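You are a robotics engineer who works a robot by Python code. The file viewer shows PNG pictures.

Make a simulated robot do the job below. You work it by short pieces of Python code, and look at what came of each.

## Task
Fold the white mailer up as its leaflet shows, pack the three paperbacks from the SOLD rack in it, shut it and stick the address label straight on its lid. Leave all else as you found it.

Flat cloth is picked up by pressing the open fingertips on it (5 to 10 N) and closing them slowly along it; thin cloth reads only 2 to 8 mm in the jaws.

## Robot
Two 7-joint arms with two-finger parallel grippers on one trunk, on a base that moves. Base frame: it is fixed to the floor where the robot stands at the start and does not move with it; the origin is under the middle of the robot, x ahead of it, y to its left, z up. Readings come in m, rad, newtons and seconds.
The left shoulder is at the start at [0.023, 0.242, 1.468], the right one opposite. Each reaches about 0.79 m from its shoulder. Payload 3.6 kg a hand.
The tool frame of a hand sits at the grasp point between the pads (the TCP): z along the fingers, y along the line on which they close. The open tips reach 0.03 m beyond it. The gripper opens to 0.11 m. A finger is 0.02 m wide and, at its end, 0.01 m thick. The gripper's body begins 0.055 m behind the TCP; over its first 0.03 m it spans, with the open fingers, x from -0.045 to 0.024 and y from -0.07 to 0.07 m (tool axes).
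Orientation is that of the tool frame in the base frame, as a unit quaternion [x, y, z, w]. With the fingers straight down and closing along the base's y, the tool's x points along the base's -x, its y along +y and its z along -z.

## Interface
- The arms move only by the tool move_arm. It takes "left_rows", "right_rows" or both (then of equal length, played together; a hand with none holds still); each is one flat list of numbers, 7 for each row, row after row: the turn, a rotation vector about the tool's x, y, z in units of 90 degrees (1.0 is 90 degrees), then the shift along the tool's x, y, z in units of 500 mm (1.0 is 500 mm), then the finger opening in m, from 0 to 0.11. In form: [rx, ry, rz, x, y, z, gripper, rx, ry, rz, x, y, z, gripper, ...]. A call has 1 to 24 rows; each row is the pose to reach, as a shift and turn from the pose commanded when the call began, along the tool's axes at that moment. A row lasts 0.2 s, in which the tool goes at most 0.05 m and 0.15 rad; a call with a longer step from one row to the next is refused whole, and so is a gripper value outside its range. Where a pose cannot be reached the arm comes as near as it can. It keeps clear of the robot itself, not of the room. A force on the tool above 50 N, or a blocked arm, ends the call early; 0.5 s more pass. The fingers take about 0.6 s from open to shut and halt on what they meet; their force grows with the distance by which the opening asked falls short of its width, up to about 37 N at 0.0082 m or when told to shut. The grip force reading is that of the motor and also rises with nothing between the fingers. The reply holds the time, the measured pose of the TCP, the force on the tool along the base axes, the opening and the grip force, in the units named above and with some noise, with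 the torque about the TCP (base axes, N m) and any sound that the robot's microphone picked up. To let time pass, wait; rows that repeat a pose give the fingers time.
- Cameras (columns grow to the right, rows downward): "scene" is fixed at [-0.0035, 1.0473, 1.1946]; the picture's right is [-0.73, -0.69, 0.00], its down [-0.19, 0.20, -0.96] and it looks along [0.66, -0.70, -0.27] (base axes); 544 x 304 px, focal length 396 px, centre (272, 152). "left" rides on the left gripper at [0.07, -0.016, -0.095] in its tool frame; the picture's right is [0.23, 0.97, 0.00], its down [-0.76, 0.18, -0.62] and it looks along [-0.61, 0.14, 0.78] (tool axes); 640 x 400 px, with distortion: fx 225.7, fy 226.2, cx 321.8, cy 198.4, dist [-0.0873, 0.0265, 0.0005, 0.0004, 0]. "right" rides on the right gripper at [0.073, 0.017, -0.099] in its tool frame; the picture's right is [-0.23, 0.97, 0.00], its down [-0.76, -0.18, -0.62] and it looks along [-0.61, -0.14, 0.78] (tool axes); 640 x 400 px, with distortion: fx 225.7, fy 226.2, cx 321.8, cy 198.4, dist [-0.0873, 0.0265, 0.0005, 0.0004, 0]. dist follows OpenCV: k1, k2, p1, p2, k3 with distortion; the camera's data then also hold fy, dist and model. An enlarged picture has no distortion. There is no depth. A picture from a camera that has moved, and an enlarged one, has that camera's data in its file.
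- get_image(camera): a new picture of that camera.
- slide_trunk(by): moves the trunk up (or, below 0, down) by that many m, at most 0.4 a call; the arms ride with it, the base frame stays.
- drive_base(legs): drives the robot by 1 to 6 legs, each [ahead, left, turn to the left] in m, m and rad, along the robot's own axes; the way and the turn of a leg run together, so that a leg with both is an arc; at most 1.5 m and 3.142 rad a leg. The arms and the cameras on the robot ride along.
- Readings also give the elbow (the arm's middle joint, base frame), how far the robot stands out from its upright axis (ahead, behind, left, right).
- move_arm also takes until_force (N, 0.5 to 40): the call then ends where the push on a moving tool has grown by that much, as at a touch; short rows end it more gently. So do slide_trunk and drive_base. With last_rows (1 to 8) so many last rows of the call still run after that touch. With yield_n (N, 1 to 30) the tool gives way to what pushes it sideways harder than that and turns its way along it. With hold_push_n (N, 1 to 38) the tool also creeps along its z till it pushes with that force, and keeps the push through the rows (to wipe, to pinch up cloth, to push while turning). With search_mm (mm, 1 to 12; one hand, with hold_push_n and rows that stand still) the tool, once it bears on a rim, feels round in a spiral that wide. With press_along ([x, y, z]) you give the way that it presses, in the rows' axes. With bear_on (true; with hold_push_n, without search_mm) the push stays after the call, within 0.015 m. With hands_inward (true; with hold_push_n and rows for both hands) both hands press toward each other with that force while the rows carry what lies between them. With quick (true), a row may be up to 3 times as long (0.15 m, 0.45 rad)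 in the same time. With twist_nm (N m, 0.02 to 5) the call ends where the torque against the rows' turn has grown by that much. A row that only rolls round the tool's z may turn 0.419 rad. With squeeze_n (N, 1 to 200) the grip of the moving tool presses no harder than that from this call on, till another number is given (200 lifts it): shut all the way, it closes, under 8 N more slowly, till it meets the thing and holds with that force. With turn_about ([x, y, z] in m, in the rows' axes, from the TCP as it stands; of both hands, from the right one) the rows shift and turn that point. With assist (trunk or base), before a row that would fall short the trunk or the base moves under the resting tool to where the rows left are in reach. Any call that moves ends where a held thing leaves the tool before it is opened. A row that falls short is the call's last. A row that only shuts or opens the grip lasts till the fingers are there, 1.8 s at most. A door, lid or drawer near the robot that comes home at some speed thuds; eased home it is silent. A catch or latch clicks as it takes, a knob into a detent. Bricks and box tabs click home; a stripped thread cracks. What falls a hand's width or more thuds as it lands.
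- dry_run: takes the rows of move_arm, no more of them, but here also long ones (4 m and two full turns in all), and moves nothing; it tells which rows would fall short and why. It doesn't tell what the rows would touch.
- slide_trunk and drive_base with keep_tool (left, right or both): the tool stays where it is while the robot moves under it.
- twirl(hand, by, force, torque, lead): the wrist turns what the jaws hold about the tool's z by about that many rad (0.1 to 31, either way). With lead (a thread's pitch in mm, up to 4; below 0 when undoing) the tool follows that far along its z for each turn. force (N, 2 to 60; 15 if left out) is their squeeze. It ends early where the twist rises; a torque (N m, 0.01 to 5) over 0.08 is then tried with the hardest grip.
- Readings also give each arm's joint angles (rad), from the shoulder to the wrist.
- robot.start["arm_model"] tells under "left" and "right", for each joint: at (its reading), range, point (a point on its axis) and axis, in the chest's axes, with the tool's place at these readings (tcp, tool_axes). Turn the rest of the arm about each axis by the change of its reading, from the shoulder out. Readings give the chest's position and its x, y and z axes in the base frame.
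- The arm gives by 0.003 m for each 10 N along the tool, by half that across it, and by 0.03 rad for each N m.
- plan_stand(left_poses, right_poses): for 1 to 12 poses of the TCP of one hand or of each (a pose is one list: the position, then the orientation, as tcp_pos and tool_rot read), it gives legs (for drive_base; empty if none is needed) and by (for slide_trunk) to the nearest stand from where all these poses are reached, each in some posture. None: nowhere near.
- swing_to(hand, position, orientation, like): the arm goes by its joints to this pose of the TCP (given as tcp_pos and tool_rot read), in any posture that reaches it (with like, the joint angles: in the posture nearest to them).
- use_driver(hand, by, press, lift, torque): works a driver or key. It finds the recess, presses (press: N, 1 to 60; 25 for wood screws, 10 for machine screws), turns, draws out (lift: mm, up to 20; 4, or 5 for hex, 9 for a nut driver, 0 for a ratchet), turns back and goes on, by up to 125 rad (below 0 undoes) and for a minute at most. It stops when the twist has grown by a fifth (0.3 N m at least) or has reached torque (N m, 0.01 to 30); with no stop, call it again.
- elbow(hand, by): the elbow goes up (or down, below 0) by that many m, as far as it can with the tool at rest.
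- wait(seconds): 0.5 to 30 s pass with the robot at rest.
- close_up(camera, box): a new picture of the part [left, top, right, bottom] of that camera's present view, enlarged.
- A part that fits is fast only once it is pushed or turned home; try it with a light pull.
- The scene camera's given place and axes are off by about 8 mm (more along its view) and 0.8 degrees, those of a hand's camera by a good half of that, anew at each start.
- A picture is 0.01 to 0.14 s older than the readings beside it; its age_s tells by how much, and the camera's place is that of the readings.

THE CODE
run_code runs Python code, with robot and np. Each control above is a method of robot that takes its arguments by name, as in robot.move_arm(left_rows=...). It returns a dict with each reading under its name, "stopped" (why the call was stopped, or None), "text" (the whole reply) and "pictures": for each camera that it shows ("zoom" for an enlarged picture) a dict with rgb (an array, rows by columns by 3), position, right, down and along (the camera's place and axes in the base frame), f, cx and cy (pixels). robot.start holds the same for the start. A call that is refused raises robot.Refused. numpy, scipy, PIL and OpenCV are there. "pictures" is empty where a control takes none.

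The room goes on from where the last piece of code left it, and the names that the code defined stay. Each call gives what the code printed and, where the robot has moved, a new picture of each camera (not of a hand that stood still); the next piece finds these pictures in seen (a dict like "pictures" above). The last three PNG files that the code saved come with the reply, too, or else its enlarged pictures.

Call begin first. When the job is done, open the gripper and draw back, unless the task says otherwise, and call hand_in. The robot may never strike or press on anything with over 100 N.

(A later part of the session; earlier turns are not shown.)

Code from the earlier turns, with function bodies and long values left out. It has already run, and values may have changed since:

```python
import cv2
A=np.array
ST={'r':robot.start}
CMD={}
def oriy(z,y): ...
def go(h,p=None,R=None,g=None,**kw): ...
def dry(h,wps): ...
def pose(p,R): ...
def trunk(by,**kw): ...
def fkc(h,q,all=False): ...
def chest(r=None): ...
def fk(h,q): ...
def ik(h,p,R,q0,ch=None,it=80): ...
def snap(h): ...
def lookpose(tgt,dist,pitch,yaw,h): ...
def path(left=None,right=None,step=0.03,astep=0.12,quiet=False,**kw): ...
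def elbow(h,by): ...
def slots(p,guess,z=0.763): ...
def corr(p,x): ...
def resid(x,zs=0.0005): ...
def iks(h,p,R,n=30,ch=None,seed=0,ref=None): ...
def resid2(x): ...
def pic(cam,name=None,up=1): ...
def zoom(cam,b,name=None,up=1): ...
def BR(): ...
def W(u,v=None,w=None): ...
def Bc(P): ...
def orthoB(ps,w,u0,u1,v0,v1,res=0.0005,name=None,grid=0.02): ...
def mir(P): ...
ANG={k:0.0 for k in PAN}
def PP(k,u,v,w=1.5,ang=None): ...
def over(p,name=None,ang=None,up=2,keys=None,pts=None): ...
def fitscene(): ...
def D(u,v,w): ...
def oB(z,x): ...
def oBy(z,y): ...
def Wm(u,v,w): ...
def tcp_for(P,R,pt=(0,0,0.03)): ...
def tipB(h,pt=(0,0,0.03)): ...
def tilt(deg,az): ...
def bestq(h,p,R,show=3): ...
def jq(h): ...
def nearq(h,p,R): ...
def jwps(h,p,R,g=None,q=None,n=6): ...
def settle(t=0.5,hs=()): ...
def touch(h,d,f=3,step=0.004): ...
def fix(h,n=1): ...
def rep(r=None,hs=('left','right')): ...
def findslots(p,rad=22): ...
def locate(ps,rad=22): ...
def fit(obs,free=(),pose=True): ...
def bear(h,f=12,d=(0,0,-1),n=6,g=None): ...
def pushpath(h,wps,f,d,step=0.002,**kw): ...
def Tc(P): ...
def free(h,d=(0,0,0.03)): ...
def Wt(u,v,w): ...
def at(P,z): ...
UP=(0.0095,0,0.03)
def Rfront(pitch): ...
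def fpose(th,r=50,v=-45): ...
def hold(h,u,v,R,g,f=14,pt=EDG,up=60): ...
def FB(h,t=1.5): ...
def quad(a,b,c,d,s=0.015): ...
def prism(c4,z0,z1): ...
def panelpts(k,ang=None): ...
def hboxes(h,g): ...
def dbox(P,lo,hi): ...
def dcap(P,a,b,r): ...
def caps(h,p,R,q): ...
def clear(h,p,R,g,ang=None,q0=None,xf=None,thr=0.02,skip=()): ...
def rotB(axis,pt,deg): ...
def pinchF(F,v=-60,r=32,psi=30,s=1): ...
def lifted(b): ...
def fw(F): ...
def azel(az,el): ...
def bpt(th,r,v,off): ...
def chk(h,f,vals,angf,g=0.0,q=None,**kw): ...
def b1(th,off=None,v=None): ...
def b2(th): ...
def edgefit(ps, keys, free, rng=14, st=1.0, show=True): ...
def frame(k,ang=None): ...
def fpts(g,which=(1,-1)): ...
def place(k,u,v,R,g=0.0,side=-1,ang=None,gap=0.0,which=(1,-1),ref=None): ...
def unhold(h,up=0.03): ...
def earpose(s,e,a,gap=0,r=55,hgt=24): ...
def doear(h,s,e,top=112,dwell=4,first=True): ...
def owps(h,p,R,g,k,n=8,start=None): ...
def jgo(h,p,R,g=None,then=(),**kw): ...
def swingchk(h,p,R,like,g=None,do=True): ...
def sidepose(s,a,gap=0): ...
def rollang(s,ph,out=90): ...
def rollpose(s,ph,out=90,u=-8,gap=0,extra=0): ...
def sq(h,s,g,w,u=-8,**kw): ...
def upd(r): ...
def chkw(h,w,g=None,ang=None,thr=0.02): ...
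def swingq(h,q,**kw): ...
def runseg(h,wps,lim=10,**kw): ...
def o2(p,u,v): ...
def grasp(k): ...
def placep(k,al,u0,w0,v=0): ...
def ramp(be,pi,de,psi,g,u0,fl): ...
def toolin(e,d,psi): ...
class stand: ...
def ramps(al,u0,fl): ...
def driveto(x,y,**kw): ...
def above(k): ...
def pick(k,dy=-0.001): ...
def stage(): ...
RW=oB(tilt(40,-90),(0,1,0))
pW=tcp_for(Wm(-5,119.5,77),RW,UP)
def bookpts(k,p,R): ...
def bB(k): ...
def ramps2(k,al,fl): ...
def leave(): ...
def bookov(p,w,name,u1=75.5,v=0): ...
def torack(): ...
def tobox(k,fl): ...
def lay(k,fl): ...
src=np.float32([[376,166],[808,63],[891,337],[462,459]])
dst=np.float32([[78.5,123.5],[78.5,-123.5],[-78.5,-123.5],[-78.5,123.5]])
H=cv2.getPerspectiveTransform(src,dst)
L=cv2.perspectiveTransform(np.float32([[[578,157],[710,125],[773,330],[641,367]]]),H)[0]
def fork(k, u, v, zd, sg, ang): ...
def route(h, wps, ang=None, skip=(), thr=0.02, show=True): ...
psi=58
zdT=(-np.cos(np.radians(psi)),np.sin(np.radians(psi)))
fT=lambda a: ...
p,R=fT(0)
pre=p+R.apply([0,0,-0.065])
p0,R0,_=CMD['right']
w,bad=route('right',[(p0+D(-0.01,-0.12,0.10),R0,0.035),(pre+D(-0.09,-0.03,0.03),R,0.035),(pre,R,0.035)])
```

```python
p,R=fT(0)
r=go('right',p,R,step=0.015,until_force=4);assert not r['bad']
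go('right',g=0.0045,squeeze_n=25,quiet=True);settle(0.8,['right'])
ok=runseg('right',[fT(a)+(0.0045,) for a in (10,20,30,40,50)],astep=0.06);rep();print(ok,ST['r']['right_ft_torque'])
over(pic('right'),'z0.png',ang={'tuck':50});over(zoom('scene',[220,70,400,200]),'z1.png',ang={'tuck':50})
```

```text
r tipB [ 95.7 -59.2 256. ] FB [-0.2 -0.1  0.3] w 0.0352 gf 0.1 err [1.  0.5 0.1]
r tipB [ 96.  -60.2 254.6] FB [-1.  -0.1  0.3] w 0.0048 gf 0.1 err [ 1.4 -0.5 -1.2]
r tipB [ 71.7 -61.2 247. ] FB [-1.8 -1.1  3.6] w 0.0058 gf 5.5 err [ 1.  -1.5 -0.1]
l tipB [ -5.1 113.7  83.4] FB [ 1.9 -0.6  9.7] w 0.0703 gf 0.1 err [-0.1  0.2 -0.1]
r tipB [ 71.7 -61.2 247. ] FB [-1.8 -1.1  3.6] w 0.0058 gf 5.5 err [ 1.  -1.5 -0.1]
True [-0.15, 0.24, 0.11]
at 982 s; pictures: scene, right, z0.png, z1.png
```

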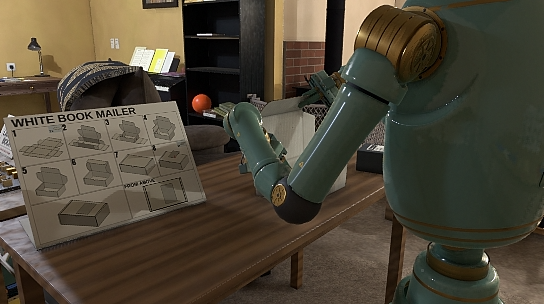

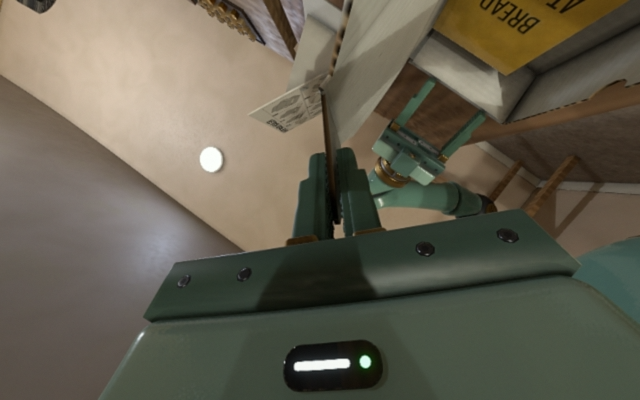

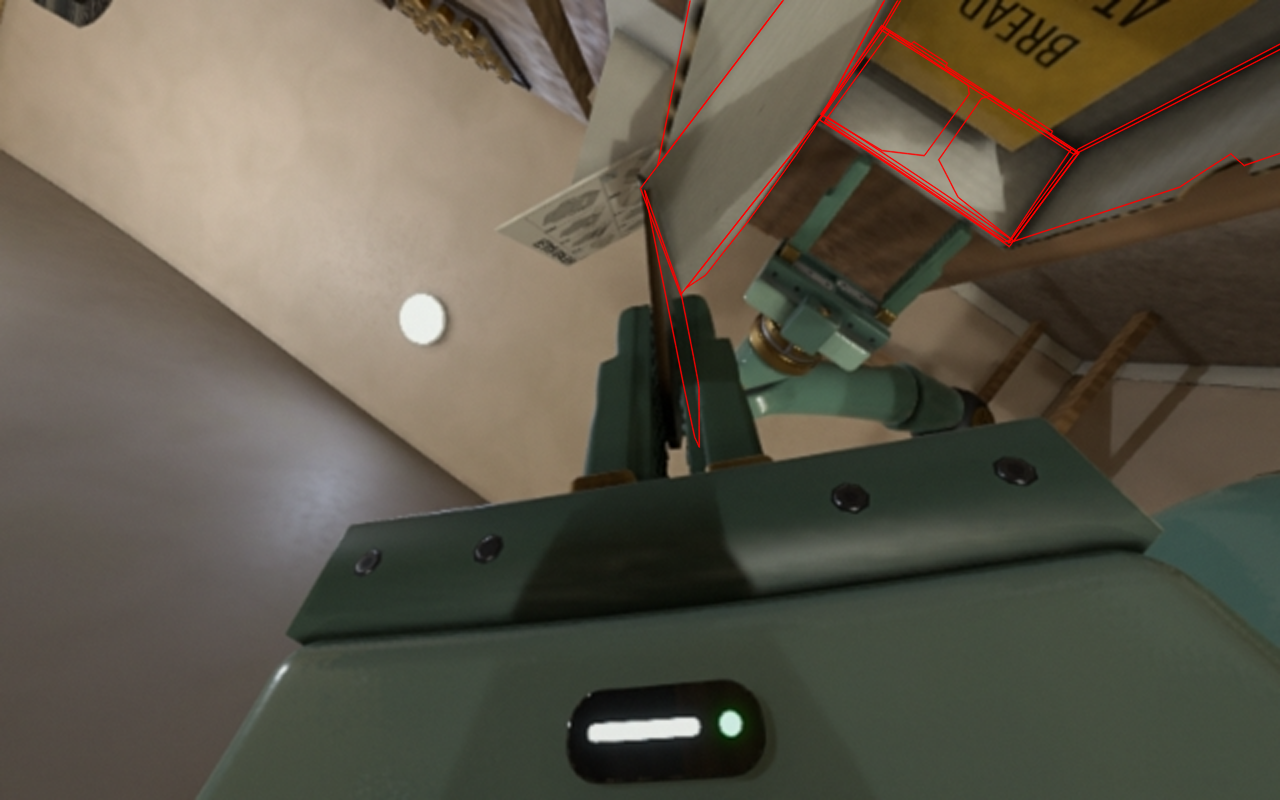

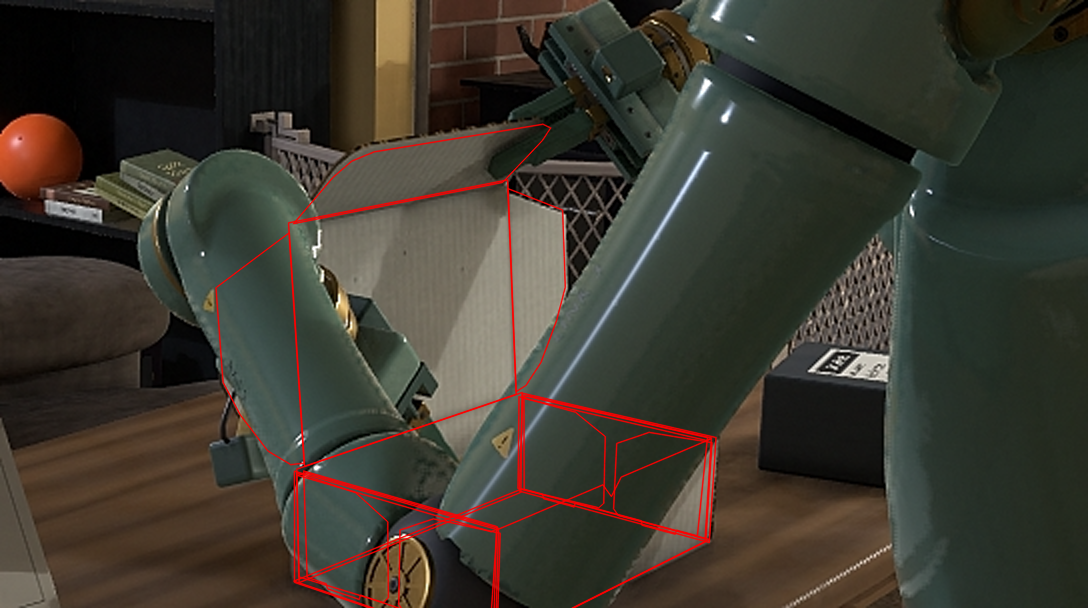

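```python
ok=runseg('right',[fT(a)+(0.0045,) for a in (60,70,80,90,101)],astep=0.06);rep();print(ok,ST['r']['right_ft_torque'],jq('right').round(2))
settle(3.5);print(ST['r']['right_ft_torque'])
over(zoom('scene',[220,70,400,200]),'z1.png',ang={'tuck':96})
assert ok
ok=runseg('right',[fT(a)+(0.0045,) for a in (90,80,72)],astep=0.08);rep(hs=['right']);print(ST['r']['right_ft_torque'])
go('right',g=0.025,quiet=True);settle(0.5)
p,R=fT(72);go('right',p+R.apply([0,0,-0.075]),R,quiet=True);settle(0.6,['right'])
over(pic('right'),'z0.png',ang={'tuck':72});over(zoom('scene',[220,70,400,200]),'z2.png',ang={'tuck':72})
```

```text
r tipB [ 64.2 -59.9 221.5] FB [-0.5 -0.9  3.5] w 0.0048 gf 1.8 err [ 2.  -0.2 -1.2]
l tipB [ -5.1 113.7  83.4] FB [ 1.  -0.1 10.7] w 0.0703 gf 0.1 err [-0.1  0.2 -0.1]
r tipB [ 64.2 -59.9 221.5] FB [-0.5 -0.9  3.5] w 0.0048 gf 1.8 err [ 2.  -0.2 -1.2]
True [-0.02, 0.07, 0.01] [ 0.34 -0.14  0.24  1.79  1.82 -1.6  -2.38]
[-0.05, 0.05, -0.05]
r tipB [ 64.1 -59.9 230.7] FB [0.  0.5 1.1] w 0.0049 gf 1.2 err [0. 0. 0.]
  >> ['stopped in row 6 (right hand): the held thing left the tool; the commanded pose is now the measured one']
r tipB [ 65.7 -59.5 237.3] FB [ 0.4  0.1 -0.2] w 0.0046 gf 0.2 err [ 1.4  0.2 -0.3]
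r tipB [ 65.7 -59.5 237.3] FB [ 0.4  0.1 -0.2] w 0.0046 gf 0.2 err [ 1.4  0.2 -0.3]
[0.02, 0.0, -0.03]
r tipB [  28.1 -122.4  251.9] FB [ 0.6 -0.8 -0.1] w 0.0245 gf 0.0 err [ 0.3  0.8 -1.1]
at 996 s; pictures: scene, right, z1.png, z0.png, z2.png
```

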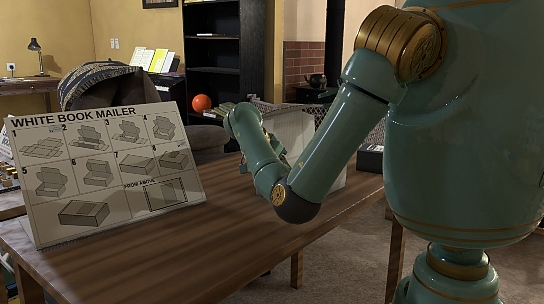

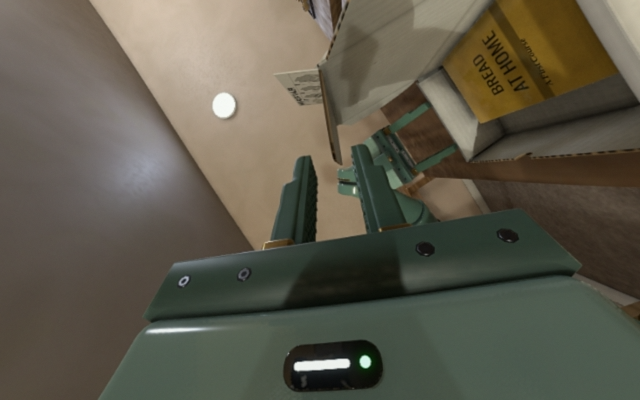

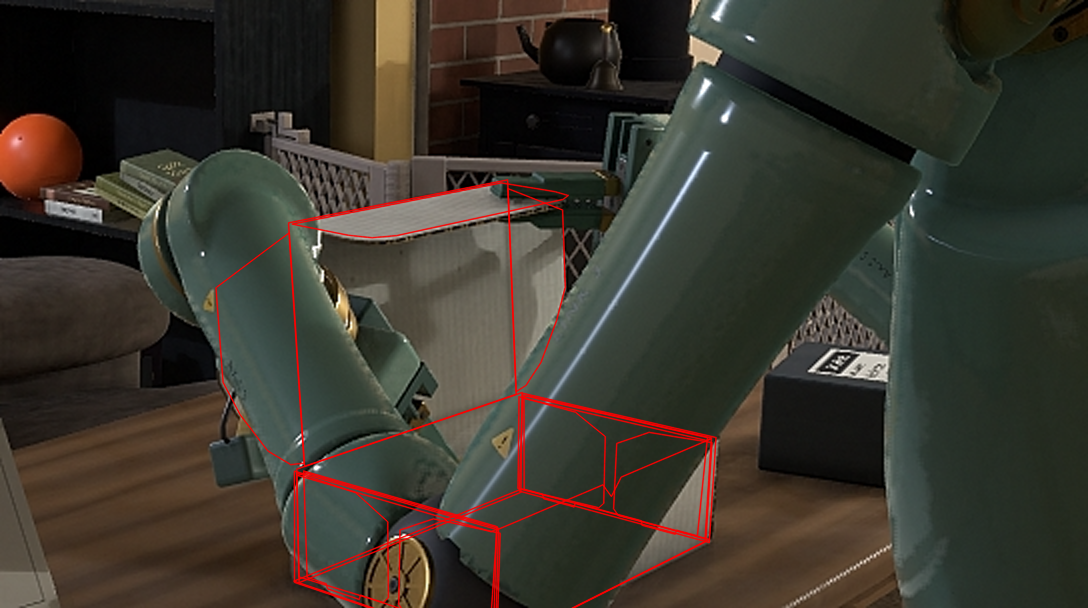

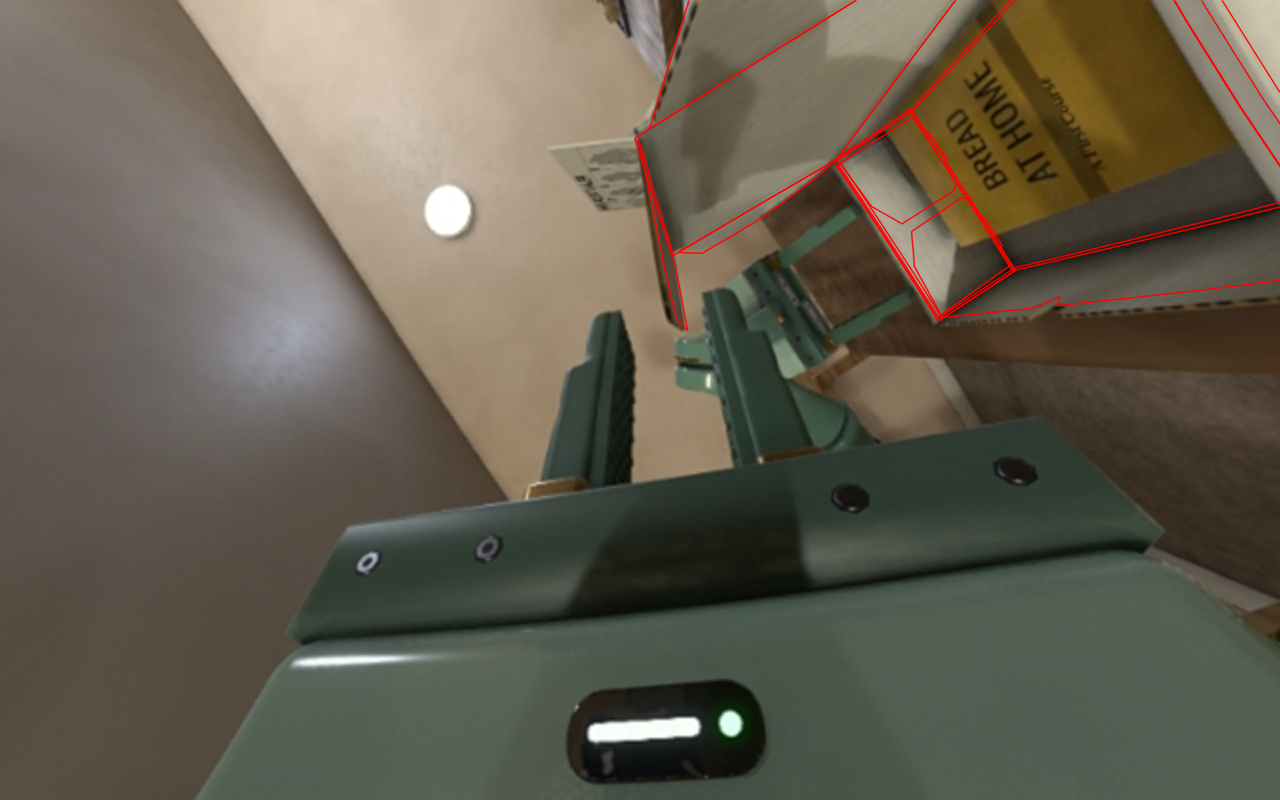

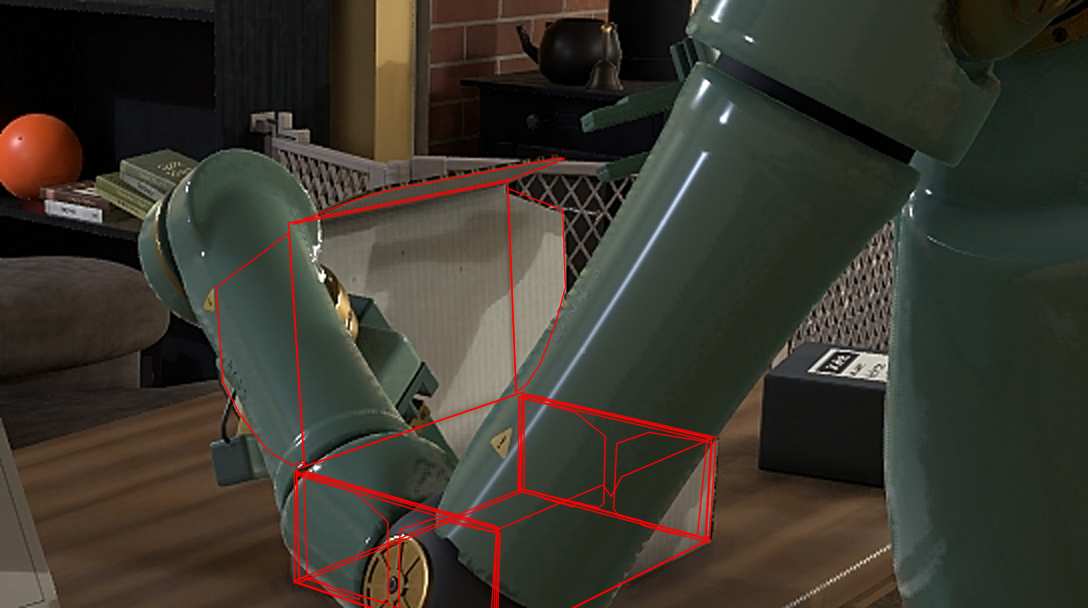

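```python
ANG['tuck']=72.0
for h,k,s in (('right','dR',-1),('left','dL',1)):
 for chi in (20,40):
  for sg in (1,-1):
    zd=(-np.sin(np.radians(chi)),-s*np.cos(np.radians(chi)))
    f=lambda a:fork(k,255,s*160,zd,sg,{k:a})
    p,R=f(0);print(k,'chi',chi,'sg',sg,'x',BR().inv().apply(R.apply([1,0,0])).round(2))
    q=nearq(h,p,R)
    if q is None: print('none');continue
    chk(h,f,[0,30,60,90,115],lambda a:{k:a},g=0.006,q=q,skip=(k,))
print(jq('right'),jq('left'))
```

```text
dR chi 20 sg 1 x [-0.08 -0.34 -0.94]
r 0 [ 0.87  0.31 -0.11  1.01  2.33 -2.21 -0.6 ] [ 0.53 -0.13  0.99] []
r 30 [ 0.46  0.25  0.07  1.7   1.79 -1.69 -0.39] [ 0.44 -0.12  0.91] []
r 60 [ 0.21 -0.01  0.06  2.11  1.04 -1.43 -0.11] [ 0.37 -0.04  0.88] []
r 90 [ 0.07 -0.37 -0.13  2.18  0.07 -1.16  0.13] [0.32 0.07 0.9 ] ['lim[ 0.07 -0.37 -0.13  2.18  0.07 -1.16  0.13]']
r 115 [ 0.15 -0.37 -0.4   1.96 -0.66 -1.32  0.93] [0.34 0.08 0.9 ] ['bump~tuck:8', 'lim[ 0.15 -0.37 -0.4   1.96 -0.66 -1.32  0.93]']
dR chi 20 sg -1 x [0.08 0.34 0.94]
r 0 [ 0.87  0.32 -0.15  1.01  2.35 -2.18  2.53] [ 0.53 -0.14  0.99] []
r 30 [ 0.45  0.29  0.03  1.7   1.8  -1.64  2.74] [ 0.43 -0.13  0.91] []
r 60 [ 0.22 -0.1   0.12  2.11  1.04 -1.5   2.97] [ 0.37 -0.02  0.88] ['lim[ 0.22 -0.1   0.12  2.11  1.04 -1.5   2.97]']
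r 90 [ 0.06 -0.37 -0.05  2.19  0.09 -1.13  2.97] [0.32 0.07 0.9 ] ['NOIK 0.082', 'lim[ 0.06 -0.37 -0.05  2.19  0.09 -1.13  2.97]']
r 115 [ 0.09 -0.37 -0.11  1.99 -0.98 -0.94  2.97] [0.33 0.07 0.9 ] ['NOIK 0.357', 'lim[ 0.09 -0.37 -0.11  1.99 -0.98 -0.94  2.97]']
dR chi 40 sg 1 x [-0.07 -0.64 -0.76]
r 0 [ 0.92  0.35 -0.27  1.16  2.16 -2.24 -0.44] [ 0.54 -0.14  1.  ] []
r 30 [ 0.61  0.39 -0.16  1.73  1.72 -1.86 -0.06] [ 0.47 -0.16  0.94] []
r 60 [ 0.44  0.31 -0.22  2.08  1.14 -1.77  0.48] [ 0.43 -0.13  0.91] []
r 90 [ 0.41  0.06 -0.39  2.14  0.54 -1.98  0.98] [ 0.42 -0.05  0.9 ] ['body~tuck:20', 'bump~tuck:8']
r 115 [ 0.44 -0.18 -0.49  1.95  0.1  -2.13  1.33] [0.43 0.02 0.91] ['body~tuck:-2', 'bump~tuck:-5']
dR chi 40 sg -1 x [0.07 0.64 0.76]
r 0 [ 0.96  0.44 -0.43  1.17  2.22 -2.08  2.62] [ 0.54 -0.17  1.01] []
r 30 [ 0.76  0.73 -0.59  1.73  1.8  -1.37  2.97] [ 0.48 -0.24  1.01] ['NOIK 0.008', 'lim[ 0.76  0.73 -0.59  1.73  1.8  -1.37  2.97]']
r 60 [ 0.49 -0.37  0.34  2.08  0.87 -2.22  2.97] [0.44 0.06 0.92] ['NOIK 0.063', 'lim[ 0.49 -0.37  0.34  2.08  0.87 -2.22  2.97]']
r 90 [ 0.34 -0.37  0.08  2.16  0.05 -1.78  2.97] [0.4  0.07 0.91] ['NOIK 0.190', 'body~tuck:20', 'lim[ 0.34 -0.37  0.08  2.16  0.05 -1.78  2.97]']
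r 115 [ 0.48 -0.37  0.06  1.99 -0.71 -1.76  2.97] [0.44 0.07 0.92] ['NOIK 0.387', 'body~tuck:-2', 'lim[ 0.48 -0.37  0.06  1.99 -0.71 -1.76  2.97]']
dL chi 20 sg 1 x [ 0.08 -0.34  0.94]
l 0 [ 0.71  0.27 -0.14  1.3   2.16 -1.94  2.58] [0.5  0.52 0.95] []
l 30 [ 0.36  0.19 -0.04  1.88  1.54 -1.5   2.85] [0.41 0.5  0.9 ] []
l 60 [ 0.13 -0.29 -0.01  2.17  0.72 -1.39  2.97] [0.34 0.35 0.89] ['lim[ 0.13 -0.29 -0.01  2.17  0.72 -1.39  2.97]']
l 90 [-0.04 -0.37 -0.2   2.13 -0.3  -0.96  2.97] [0.29 0.32 0.9 ] ['NOIK 0.171', 'lim[-0.04 -0.37 -0.2   2.13 -0.3  -0.96  2.97]']
l 115 [ 0.16 -0.37 -0.23  1.81 -1.16 -1.29  2.97] [0.35 0.32 0.9 ] ['NOIK 0.478', 'lim[ 0.16 -0.37 -0.23  1.81 -1.16 -1.29  2.97]']
dL chi 20 sg -1 x [-0.08  0.34 -0.94]
l 0 [ 0.71  0.27 -0.13  1.3   2.16 -1.95 -0.56] [0.5  0.52 0.95] []
l 30 [ 0.36  0.18 -0.03  1.88  1.54 -1.51 -0.3 ] [0.41 0.5  0.9 ] []
l 60 [ 0.14 -0.14 -0.1   2.17  0.7  -1.33 -0.02] [0.34 0.39 0.88] []
l 90 [ 0.04 -0.37 -0.37  2.11 -0.32 -1.14  0.49] [0.31 0.32 0.9 ] ['lim[ 0.04 -0.37 -0.37  2.11 -0.32 -1.14  0.49]']
l 115 [ 0.24 -0.37 -0.58  1.79 -0.72 -1.59  1.3 ] [0.37 0.31 0.91] ['bump~tuck:8', 'lim[ 0.24 -0.37 -0.58  1.79 -0.72 -1.59  1.3 ]']
dL chi 40 sg 1 x [ 0.07 -0.64  0.76]
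l 0 [ 0.85  0.42 -0.44  1.4   2.06 -1.89  2.75] [0.52 0.56 0.99] []
l 30 [ 0.52 -0.12  0.12  1.88  1.44 -2.28  2.97] [0.46 0.41 0.91] ['NOIK 0.068', 'lim[ 0.52 -0.12  0.12  1.88  1.44 -2.28  2.97]']
l 60 [ 0.36 -0.37  0.13  2.14  0.61 -2.04  2.97] [0.41 0.33 0.91] ['NOIK 0.109', 'lim[ 0.36 -0.37  0.13  2.14  0.61 -2.04  2.97]']
l 90 [ 0.27 -0.37 -0.09  2.11 -0.26 -1.7   2.97] [0.38 0.32 0.91] ['NOIK 0.272', 'body~tuck:20', 'lim[ 0.27 -0.37 -0.09  2.11 -0.26 -1.7   2.97]']
l 115 [ 0.62 -0.37  0.1   1.91 -0.88 -2.04  2.97] [0.47 0.33 0.94] ['NOIK 0.493', 'body~tuck:-2', 'lim[ 0.62 -0.37  0.1   1.91 -0.88 -2.04  2.97]']
dL chi 40 sg -1 x [-0.07  0.64 -0.76]
l 0 [ 0.81  0.31 -0.27  1.4   2.01 -2.07 -0.32] [0.52 0.53 0.97] []
l 30 [ 0.55  0.32 -0.24  1.88  1.51 -1.79  0.11] [0.46 0.53 0.93] []
l 60 [ 0.42  0.17 -0.35  2.13  0.91 -1.83  0.66] [0.43 0.48 0.9 ] []
l 90 [ 0.4  -0.1  -0.52  2.08  0.31 -2.03  1.11] [0.42 0.39 0.9 ] ['body~tuck:20', 'bump~tuck:8']
l 115 [ 0.44 -0.34 -0.55  1.81 -0.09 -2.15  1.46] [0.42 0.32 0.92] ['body~tuck:-2', 'bump~tuck:-5', 'lim[ 0.44 -0.34 -0.55  1.81 -0.09 -2.15  1.46]']
[ 0.365  0.201  0.192  2.011  1.899 -1.73  -1.51 ] [ 0.471  0.3   -0.325  1.799  1.689 -1.981 -0.295]
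at 996 s; pictures: none, as the robot has not moved
```

```python
def fD(k,chi=18,u=250):
    s=1 if k=='dL' else -1;zd=(-np.sin(np.radians(chi)),-s*np.cos(np.radians(chi)))
    return lambda a:fork(k,u,s*160,zd,-s,{k:a})
for st in [(0.20,0.30),(0.17,0.34),(0.22,0.36)]:
  with stand(*st):
    print(st);f=fD('dR');q=nearq('right',*f(60))
    if q is None: continue
    for a in (0,):
        print(clear('right',*f(0),0.006,q0=q,skip=('dR',)))
    chk('right',f,[0,30,60,90,115],lambda a:{'dR':a},g=0.006,q=q,skip=('dR',))
    print('left',clear('left',pW,RW,0.07))
```

```text
(0.2, 0.3)
(array([ 1.2214,  0.2211,  1.0475,  0.4279,  1.3579, -2.7093, -0.7689]), ['NOIK 0.046', 'lim[ 1.22  0.22  1.05  0.43  1.36 -2.71 -0.77]'])
r 0 [ 1.22  0.22  1.05  0.43  1.36 -2.71 -0.77] [ 0.54 -0.03  1.06] ['NOIK 0.046', 'lim[ 1.22  0.22  1.05  0.43  1.36 -2.71 -0.77]']
r 30 [ 0.97 -0.13  1.04  1.31  1.74 -2.83 -0.28] [0.51 0.08 0.99] ['lim[ 0.97 -0.13  1.04  1.31  1.74 -2.83 -0.28]']
r 60 [ 0.65 -0.37  0.83  1.86  1.21 -2.03 -0.52] [0.43 0.15 0.94] ['lim[ 0.65 -0.37  0.83  1.86  1.21 -2.03 -0.52]']
r 90 [ 0.27 -0.37  0.29  2.08  0.47 -1.2  -0.23] [0.34 0.17 0.9 ] ['lim[ 0.27 -0.37  0.29  2.08  0.47 -1.2  -0.23]']
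r 115 [ 0.23 -0.37 -0.03  1.97 -0.45 -1.06  0.55] [0.33 0.17 0.9 ] ['bump~tuck:14', 'lim[ 0.23 -0.37 -0.03  1.97 -0.45 -1.06  0.55]']
left (array([ 0.6383,  0.0463, -0.4493,  1.5369,  1.4583, -1.8929, -0.311 ]), ['f+~sL:2', 'f-~sL:2', 'f+~tL:2', 'f-~tL:2'])
(0.17, 0.34)
(array([ 1.2739,  0.4522,  0.818 ,  0.0649,  1.1579, -2.244 , -1.1624]), ['NOIK 0.112', 'lim[ 1.27  0.45  0.82  0.06  1.16 -2.24 -1.16]'])
r 0 [ 1.27  0.45  0.82  0.06  1.16 -2.24 -1.16] [ 0.5  -0.06  1.09] ['NOIK 0.112', 'lim[ 1.27  0.45  0.82  0.06  1.16 -2.24 -1.16]']
r 30 [ 0.79  0.82 -0.54  1.17 -1.35  1.19 -2.97] [ 0.4  -0.12  1.03] ['NOIK 0.530', 'lim[ 0.79  0.82 -0.54  1.17 -1.35  1.19 -2.97]']
r 60 [ 0.91  1.14 -1.11  1.69 -1.57  0.19 -2.97] [ 0.36 -0.17  1.09] ['NOIK 0.177', 'lim[ 0.91  1.14 -1.11  1.69 -1.57  0.19 -2.97]']
r 90 [ 1.29  1.07 -1.61  2.08 -2.83  1.12 -1.85] [ 0.4  -0.16  1.12] ['NOIK 0.227', 'lim[ 1.29  1.07 -1.61  2.08 -2.83  1.12 -1.85]']
r 115 [ 2.1   0.23 -2.54  1.93 -2.83  1.5  -0.93] [0.54 0.04 1.28] ['NOIK 0.115', 'bump~tuck:14', 'lim[ 2.1   0.23 -2.54  1.93 -2.83  1.5  -0.93]']
left (array([ 0.7473, -0.0635, -0.4655,  1.3185,  1.3686, -1.8009, -0.3919]), ['f+~sL:2', 'f-~sL:2', 'f+~tL:2', 'f-~tL:2'])
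(0.22, 0.36)
(array([ 1.2094,  0.3364,  1.082 ,  0.3877,  1.4254, -2.8323, -0.7196]), ['NOIK 0.055', 'lim[ 1.21  0.34  1.08  0.39  1.43 -2.83 -0.72]'])
r 0 [ 1.21  0.34  1.08  0.39  1.43 -2.83 -0.72] [ 0.55 -0.01  1.06] ['NOIK 0.055', 'lim[ 1.21  0.34  1.08  0.39  1.43 -2.83 -0.72]']
r 30 [ 0.87  0.08  0.9   1.24  2.01 -2.83 -0.18] [0.51 0.07 0.97] ['lim[ 0.87  0.08  0.9   1.24  2.01 -2.83 -0.18]']
r 60 [ 0.93 -0.37  1.25  1.83  1.29 -2.45 -0.54] [0.51 0.21 0.98] ['lim[ 0.93 -0.37  1.25  1.83  1.29 -2.45 -0.54]']
r 90 [ 0.32 -0.37  0.52  2.12  0.7  -1.36 -0.36] [0.37 0.22 0.9 ] ['lim[ 0.32 -0.37  0.52  2.12  0.7  -1.36 -0.36]']
r 115 [ 0.21 -0.37  0.15  2.08 -0.22 -1.03  0.3 ] [0.34 0.23 0.9 ] ['bump~tuck:14', 'lim[ 0.21 -0.37  0.15  2.08 -0.22 -1.03  0.3 ]']
left (array([ 0.6245, -0.0583, -0.5335,  1.5277,  1.3306, -1.8322, -0.2593]), ['f+~sL:2', 'f-~sL:2', 'f+~tL:2', 'f-~tL:2'])
at 996 s; pictures: none, as the robot has not moved
```

```python
f=fD('dR')
for a in (0,60,90,115):
    print(a);bestq('right',*f(a),3)
p,R=f(0);pre=p+R.apply([0,0,-0.06])
p0,R0,_=CMD['right']
w,bad=route('right',[(p0+D(0,-0.07,0.0),R0,0.035),(pre,R,0.035)])
print(dry('right',w[1::2]+[f(a)+(0.0045,) for a in (0,15,30,45,60,75,90,100,115)]))
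```

```text
0
   0.91 [ 0.86  0.23  0.03  0.98  2.3  -2.32 -0.56] [ 0.54 -0.12  0.98]
   1.11 [ 0.94  0.51 -0.59  0.98  2.59 -1.85 -0.88] [ 0.53 -0.18  1.01]
   1.84 [ 1.53  0.66 -1.99  0.98 -2.71 -1.46 -1.51] [ 0.57 -0.21  1.13]
60
   0.88 [ 0.24  0.48 -0.28  2.09  0.9  -0.95  0.2 ] [ 0.37 -0.18  0.91]
   0.89 [ 0.22  0.41 -0.22  2.09  0.93 -1.01  0.13] [ 0.37 -0.16  0.9 ]
   0.94 [ 0.19  0.15 -0.04  2.09  1.02 -1.23 -0.07] [ 0.36 -0.09  0.88]
90
   0.91 [ 0.63  0.61 -1.01  2.17  0.16 -1.54  1.6 ] [ 0.45 -0.2   0.96]
   0.91 [ 0.57  0.58 -0.95  2.17  0.14 -1.52  1.53] [ 0.44 -0.2   0.95]
   0.91 [ 0.54  0.56 -0.91  2.17  0.13 -1.5   1.49] [ 0.44 -0.19  0.94]
115
   0.84 [ 0.58  0.21 -0.95  1.95  0.03 -2.06  1.81] [ 0.46 -0.09  0.92]
   0.84 [ 0.58  0.22 -0.96  1.95  0.04 -2.07  1.82] [ 0.46 -0.09  0.92]
   0.85 [ 0.48  0.13 -0.83  1.95 -0.13 -1.93  1.64] [ 0.44 -0.06  0.9 ]
end q [ 0.97  0.51 -0.38  0.86  2.62 -2.14 -0.75] [] every row is in reach
right hand would fall short: row 15 (row 15: the arm would meet the robot's body; short by 0.003 m and 0.052 rad; another posture of the arm reaches the last pose; with assist the robot looks for a place from which the rows are in reach)
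at 996 s; pictures: scene
```

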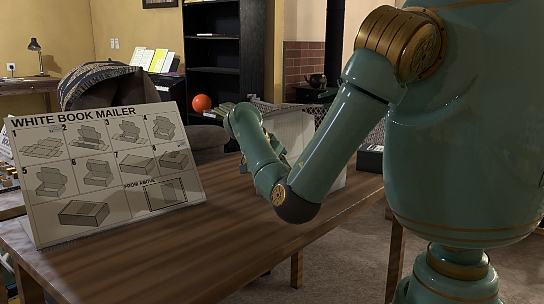

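```python
path(right=w,step=0.04,astep=0.14);settle(0.5)
over(pic('right'),'z0.png')
p,R=f(0)
r=go('right',p,R,step=0.015,until_force=3);assert not r['bad']
go('right',g=0.0045,squeeze_n=25,quiet=True);settle(0.8,['right'])
ok=runseg('right',[f(a)+(0.0045,) for a in (10,20,30,40,50,60)],astep=0.08);rep();print(ok,ST['r']['right_ft_torque'],jq('right').round(2),ST['r']['right_elbow'])
over(pic('right'),'z1.png',ang={'dR':56})
print(dry('right',[f(a)+(0.0045,) for a in (75,90,100,115)]))
```

```text
r tipB [  89.2 -187.3  183.7] FB [0.8 0.3 0.9] w 0.0345 gf 0.1 err [0.6 1.3 0.4]
r tipB [  86.  -132.3  163.9] FB [ 0.5 -0.6 -0.1] w 0.0345 gf 0.1 err [-0.7 -0.8 -0.8]
r tipB [  86.1 -130.8  164.8] FB [-0.2 -0.7 -0.6] w 0.0045 gf 0.1 err [-0.6  0.7  0. ]
r tipB [  67.8 -119.7  166.3] FB [-0.2 -1.6  0. ] w 0.0047 gf 0.9 err [-0.4  1.1 -0.1]
l tipB [ -5.3 113.2  83.4] FB [ 2.   1.4 10.2] w 0.0703 gf 0.0 err [-0.2 -0.4 -0.1]
r tipB [  67.8 -119.7  166.3] FB [-0.2 -1.6  0. ] w 0.0047 gf 0.9 err [-0.4  1.1 -0.1]
True [-0.01, -0.01, 0.01] [ 0.2   0.28 -0.13  2.09  0.98 -1.12  0.03] [0.3608, -0.127, 0.8908]
every row is in reach
at 1010 s; pictures: scene, right, z0.png, z1.png
```

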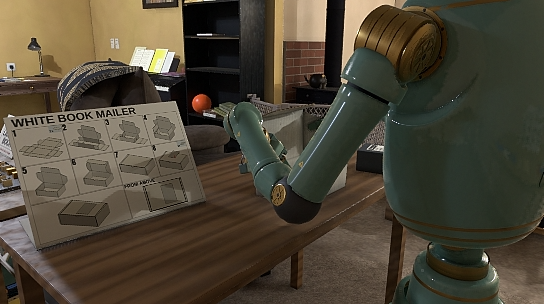

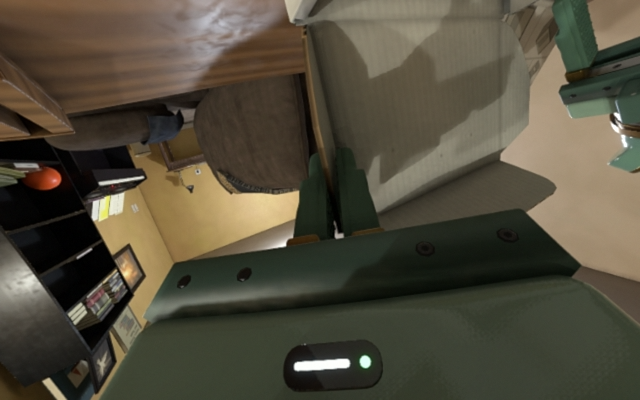

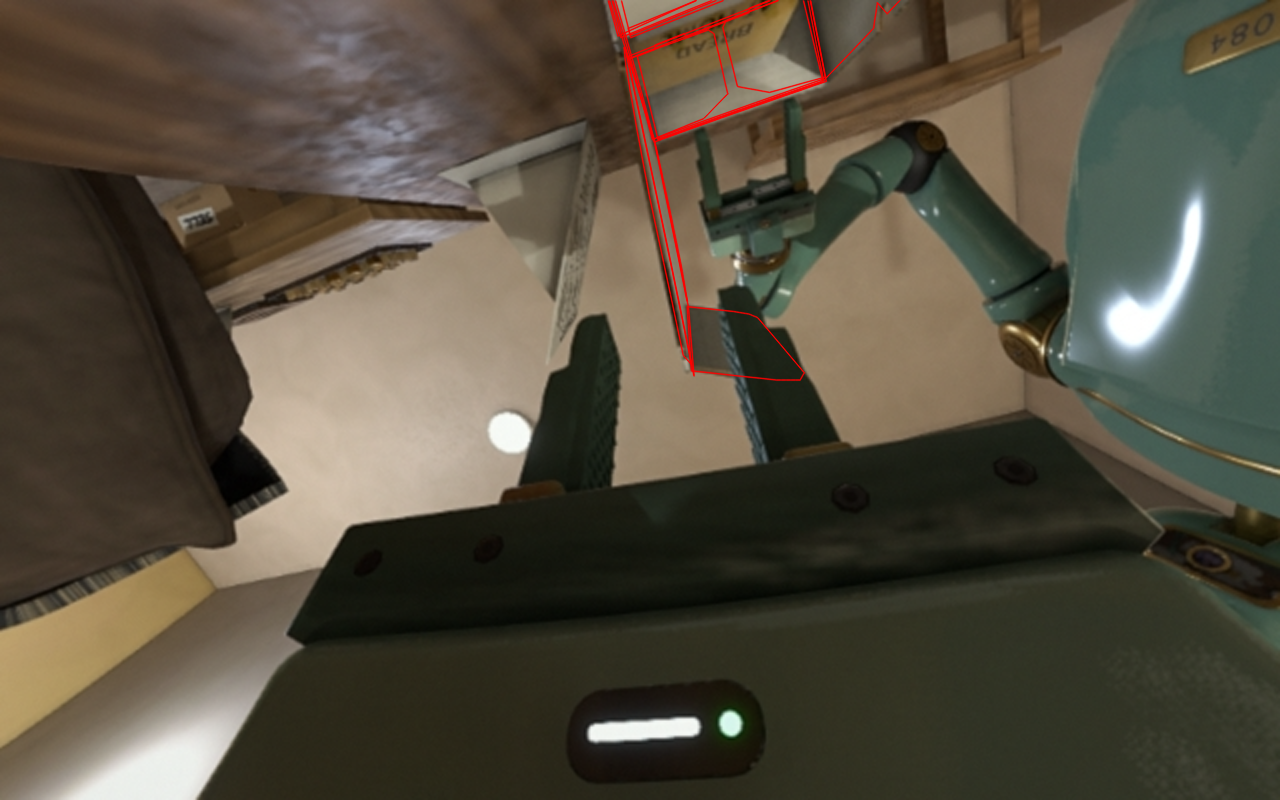

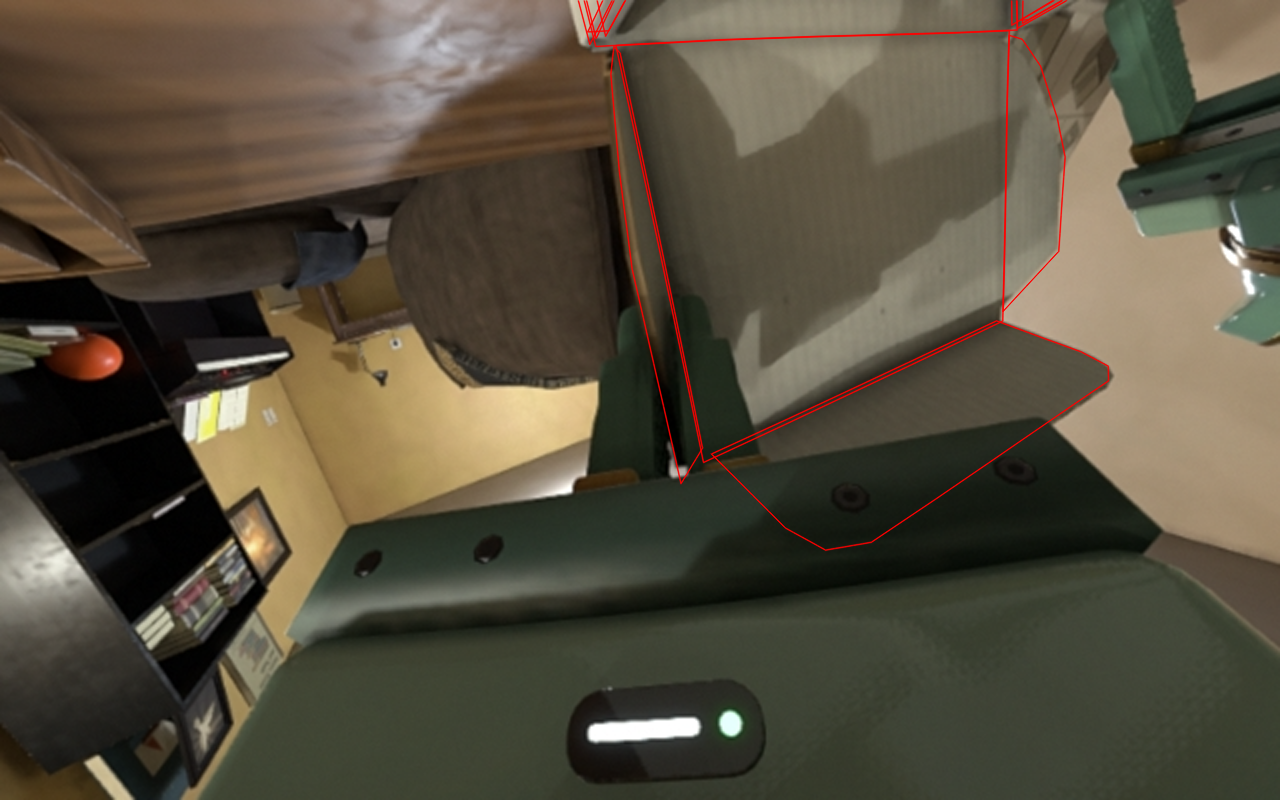

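```python
elbow('right',0.05)
t=dry('right',[f(a)+(0.0045,) for a in (75,90,100,113)]);print(t);assert 'every row' in t
ok=runseg('right',[f(a)+(0.0045,) for a in (70,80,90,100,112)],astep=0.08);rep();print(ok,ST['r']['right_ft_torque'],jq('right').round(2),ST['r']['right_elbow'])
over(pic('right'),'z0.png',ang={'dR':109})
assert ok
settle(4.0)
ok=runseg('right',[f(a)+(0.0045,) for a in (100,92,86)],astep=0.08);rep(hs=['right'])
go('right',g=0.025,quiet=True);settle(0.5)
p,R=f(86);go('right',p+R.apply([0,0,-0.075]),R,quiet=True);settle(0.6,['right'])
over(pic('right'),'z1.png',ang={'dR':86})
```

```text
r tipB [  69.1 -120.7  165.2] FB [ 0.9 -0.8 -1. ] w 0.0047 gf 0.7 err [ 0.9  0.2 -1.2]
[0.3868, -0.2202, 0.939] [0.321, 0.642, -0.436, 2.093, 0.794, -0.836, 0.387]
every row is in reach
r tipB [  66.  -101.2  165.2] FB [-0.1 -1.8  0. ] w 0.0047 gf 0.2 err [-1.   0.7 -1.4]
l tipB [ -5.2 113.2  83.4] FB [ 1.7  0.4 11.2] w 0.0703 gf 0.1 err [-0.2 -0.3 -0.1]
r tipB [  66.  -101.2  165.2] FB [-0.1 -1.8  0. ] w 0.0047 gf 0.2 err [-1.   0.7 -1.4]
True [0.09, 0.0, 0.06] [ 0.26 -0.08 -0.58  1.98 -0.43 -1.54  1.2 ] [0.3729, -0.001, 0.8845]
r tipB [  65.3 -110.2  166.2] FB [-0.2 -0.4 -0.8] w 0.0046 gf 0.3 err [-0.2  1.4 -0.3]
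r tipB [  65.3 -110.2  166.2] FB [-0.2 -0.4 -0.8] w 0.0046 gf 0.3 err [-0.2  1.4 -0.3]
r tipB [  -3.5 -114.5  194.7] FB [ 0.9 -0.5  0.3] w 0.0247 gf 0.1 err [-0.2  2.  -1.1]
at 1025 s; pictures: scene, right, z0.png, z1.png
```

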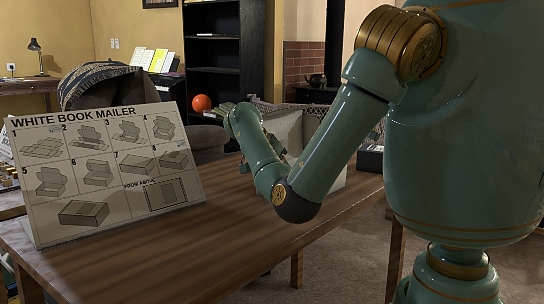

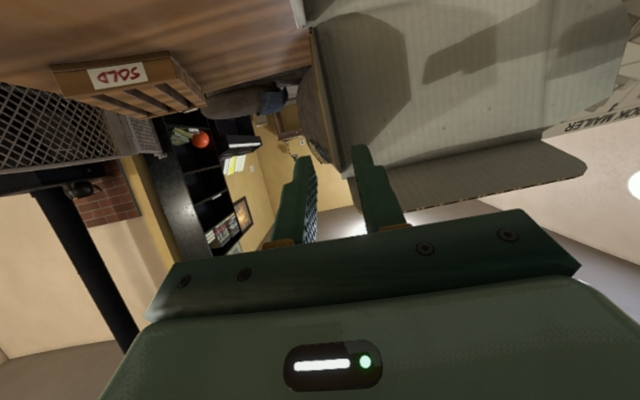

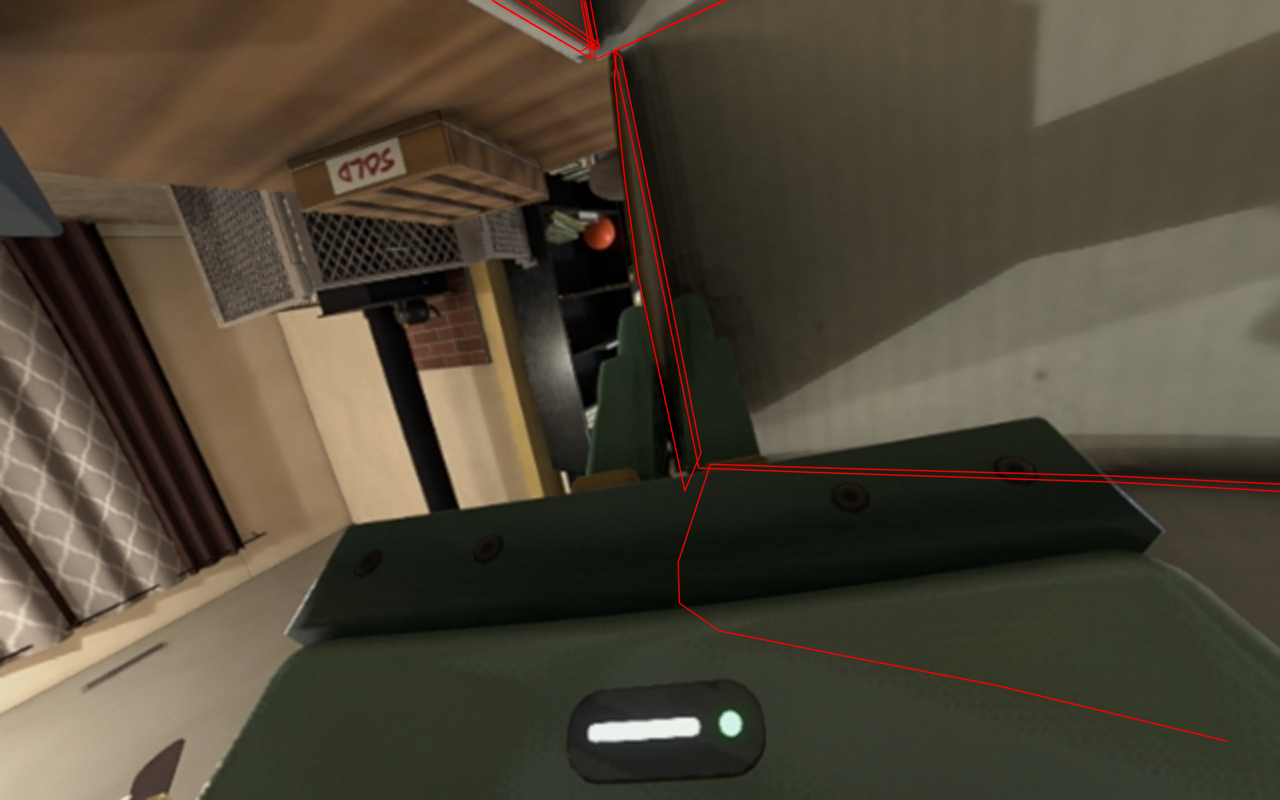

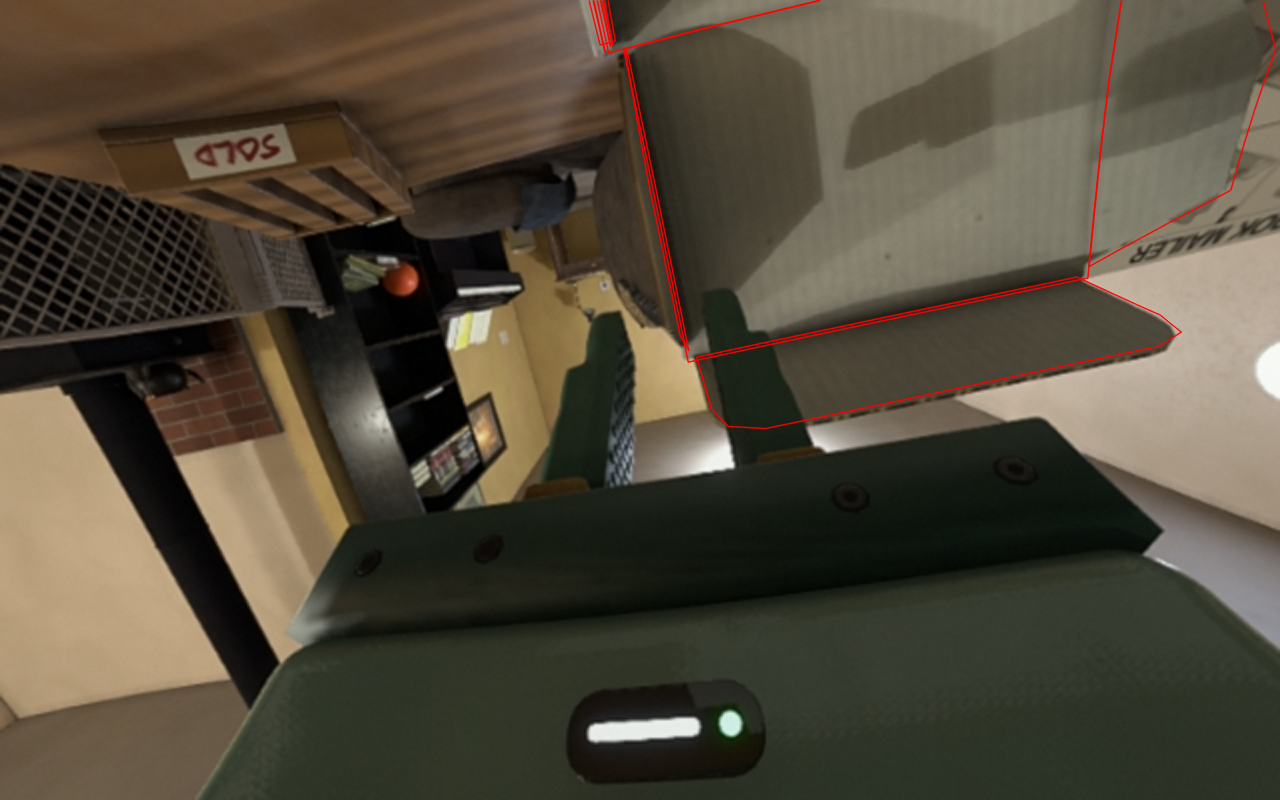

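```python
ANG['dR']=85.0
RWr=oB(tilt(35,90),(0,-1,0)); pWr=tcp_for(Wm(-22,-119.5,77),RWr,UP)
p0,R0,_=CMD['right']
wR,bad=route('right',[(p0+D(-0.03,-0.05,0.02),R0,0.07),(pWr+D(-0.02,0,0.07),RWr,0.07),(pWr+[0,0,0.004],RWr,0.07)])
f=fD('dL');p,R=f(0);pre=p+R.apply([0,0,-0.06])
wL,bad=route('left',[(pW+D(0,0.02,0.05),RW,0.035),(pre+D(-0.04,0.01,0.0),R,0.035),(pre,R,0.035)])
print(dry('left',wL[1::2]+[f(a)+(0.0045,) for a in (0,15,30,45,60,75,90,100,112)]))
```

```text
end q [ 0.66  0.67 -0.64  1.79  1.88 -1.73 -0.42] [(0, ['lim[ 0.08  0.36 -0.48  2.48  0.16 -1.43  0.94]']), (1, ['NOIK 0.013', 'lim[ 0.06  0.39 -0.45  2.48  0.18 -1.43  0.94]']), (2, ['NOIK 0.027', 'lim[ 0.05  0.42 -0.43  2.48  0.21 -1.43  0.95]']), (3, ['NOIK 0.041', 'lim[ 0.02  0.44 -0.4   2.48  0.24 -1.43  0.95]']), (4, ['NOIK 0.055', 'lim[-0.    0.48 -0.36  2.48  0.26 -1.42  0.95]']), (5, ['NOIK 0.069', 'lim[-0.03  0.51 -0.32  2.48  0.29 -1.42  0.96]']), (6, ['NOIK 0.054', 'lim[ 0.1   0.62 -0.32  2.48  0.65 -1.56  0.85]']), (7, ['NOIK 0.018', 'lim[ 0.25  0.73 -0.35  2.48  0.98 -1.6   0.72]']), (8, ['lim[ 0.4   0.81 -0.41  2.42  1.27 -1.6   0.53]']), (14, ['F-~dR:3']), (17, ['bump~dR:19'])] right hand would fall short: row 3, 4, 5, 6, 7, 8, 9 (row 3: joint 4 at its end (1 is at the shoulder); short by 0.01 m and 0.0 rad; another posture of the arm reaches the last pose; with assist the robot looks for a place from which the rows are in reach)
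end q [ 0.73  0.36 -0.08  1.25  2.32 -2.05 -0.55] [] every row is in reach
left hand would fall short: row 18 (row 18: the arm would meet the robot's body; short by 0.008 m and 0.157 rad; another posture of the arm reaches the last pose; with assist the robot looks for a place from which the rows are in reach)
at 1025 s; pictures: scene
```

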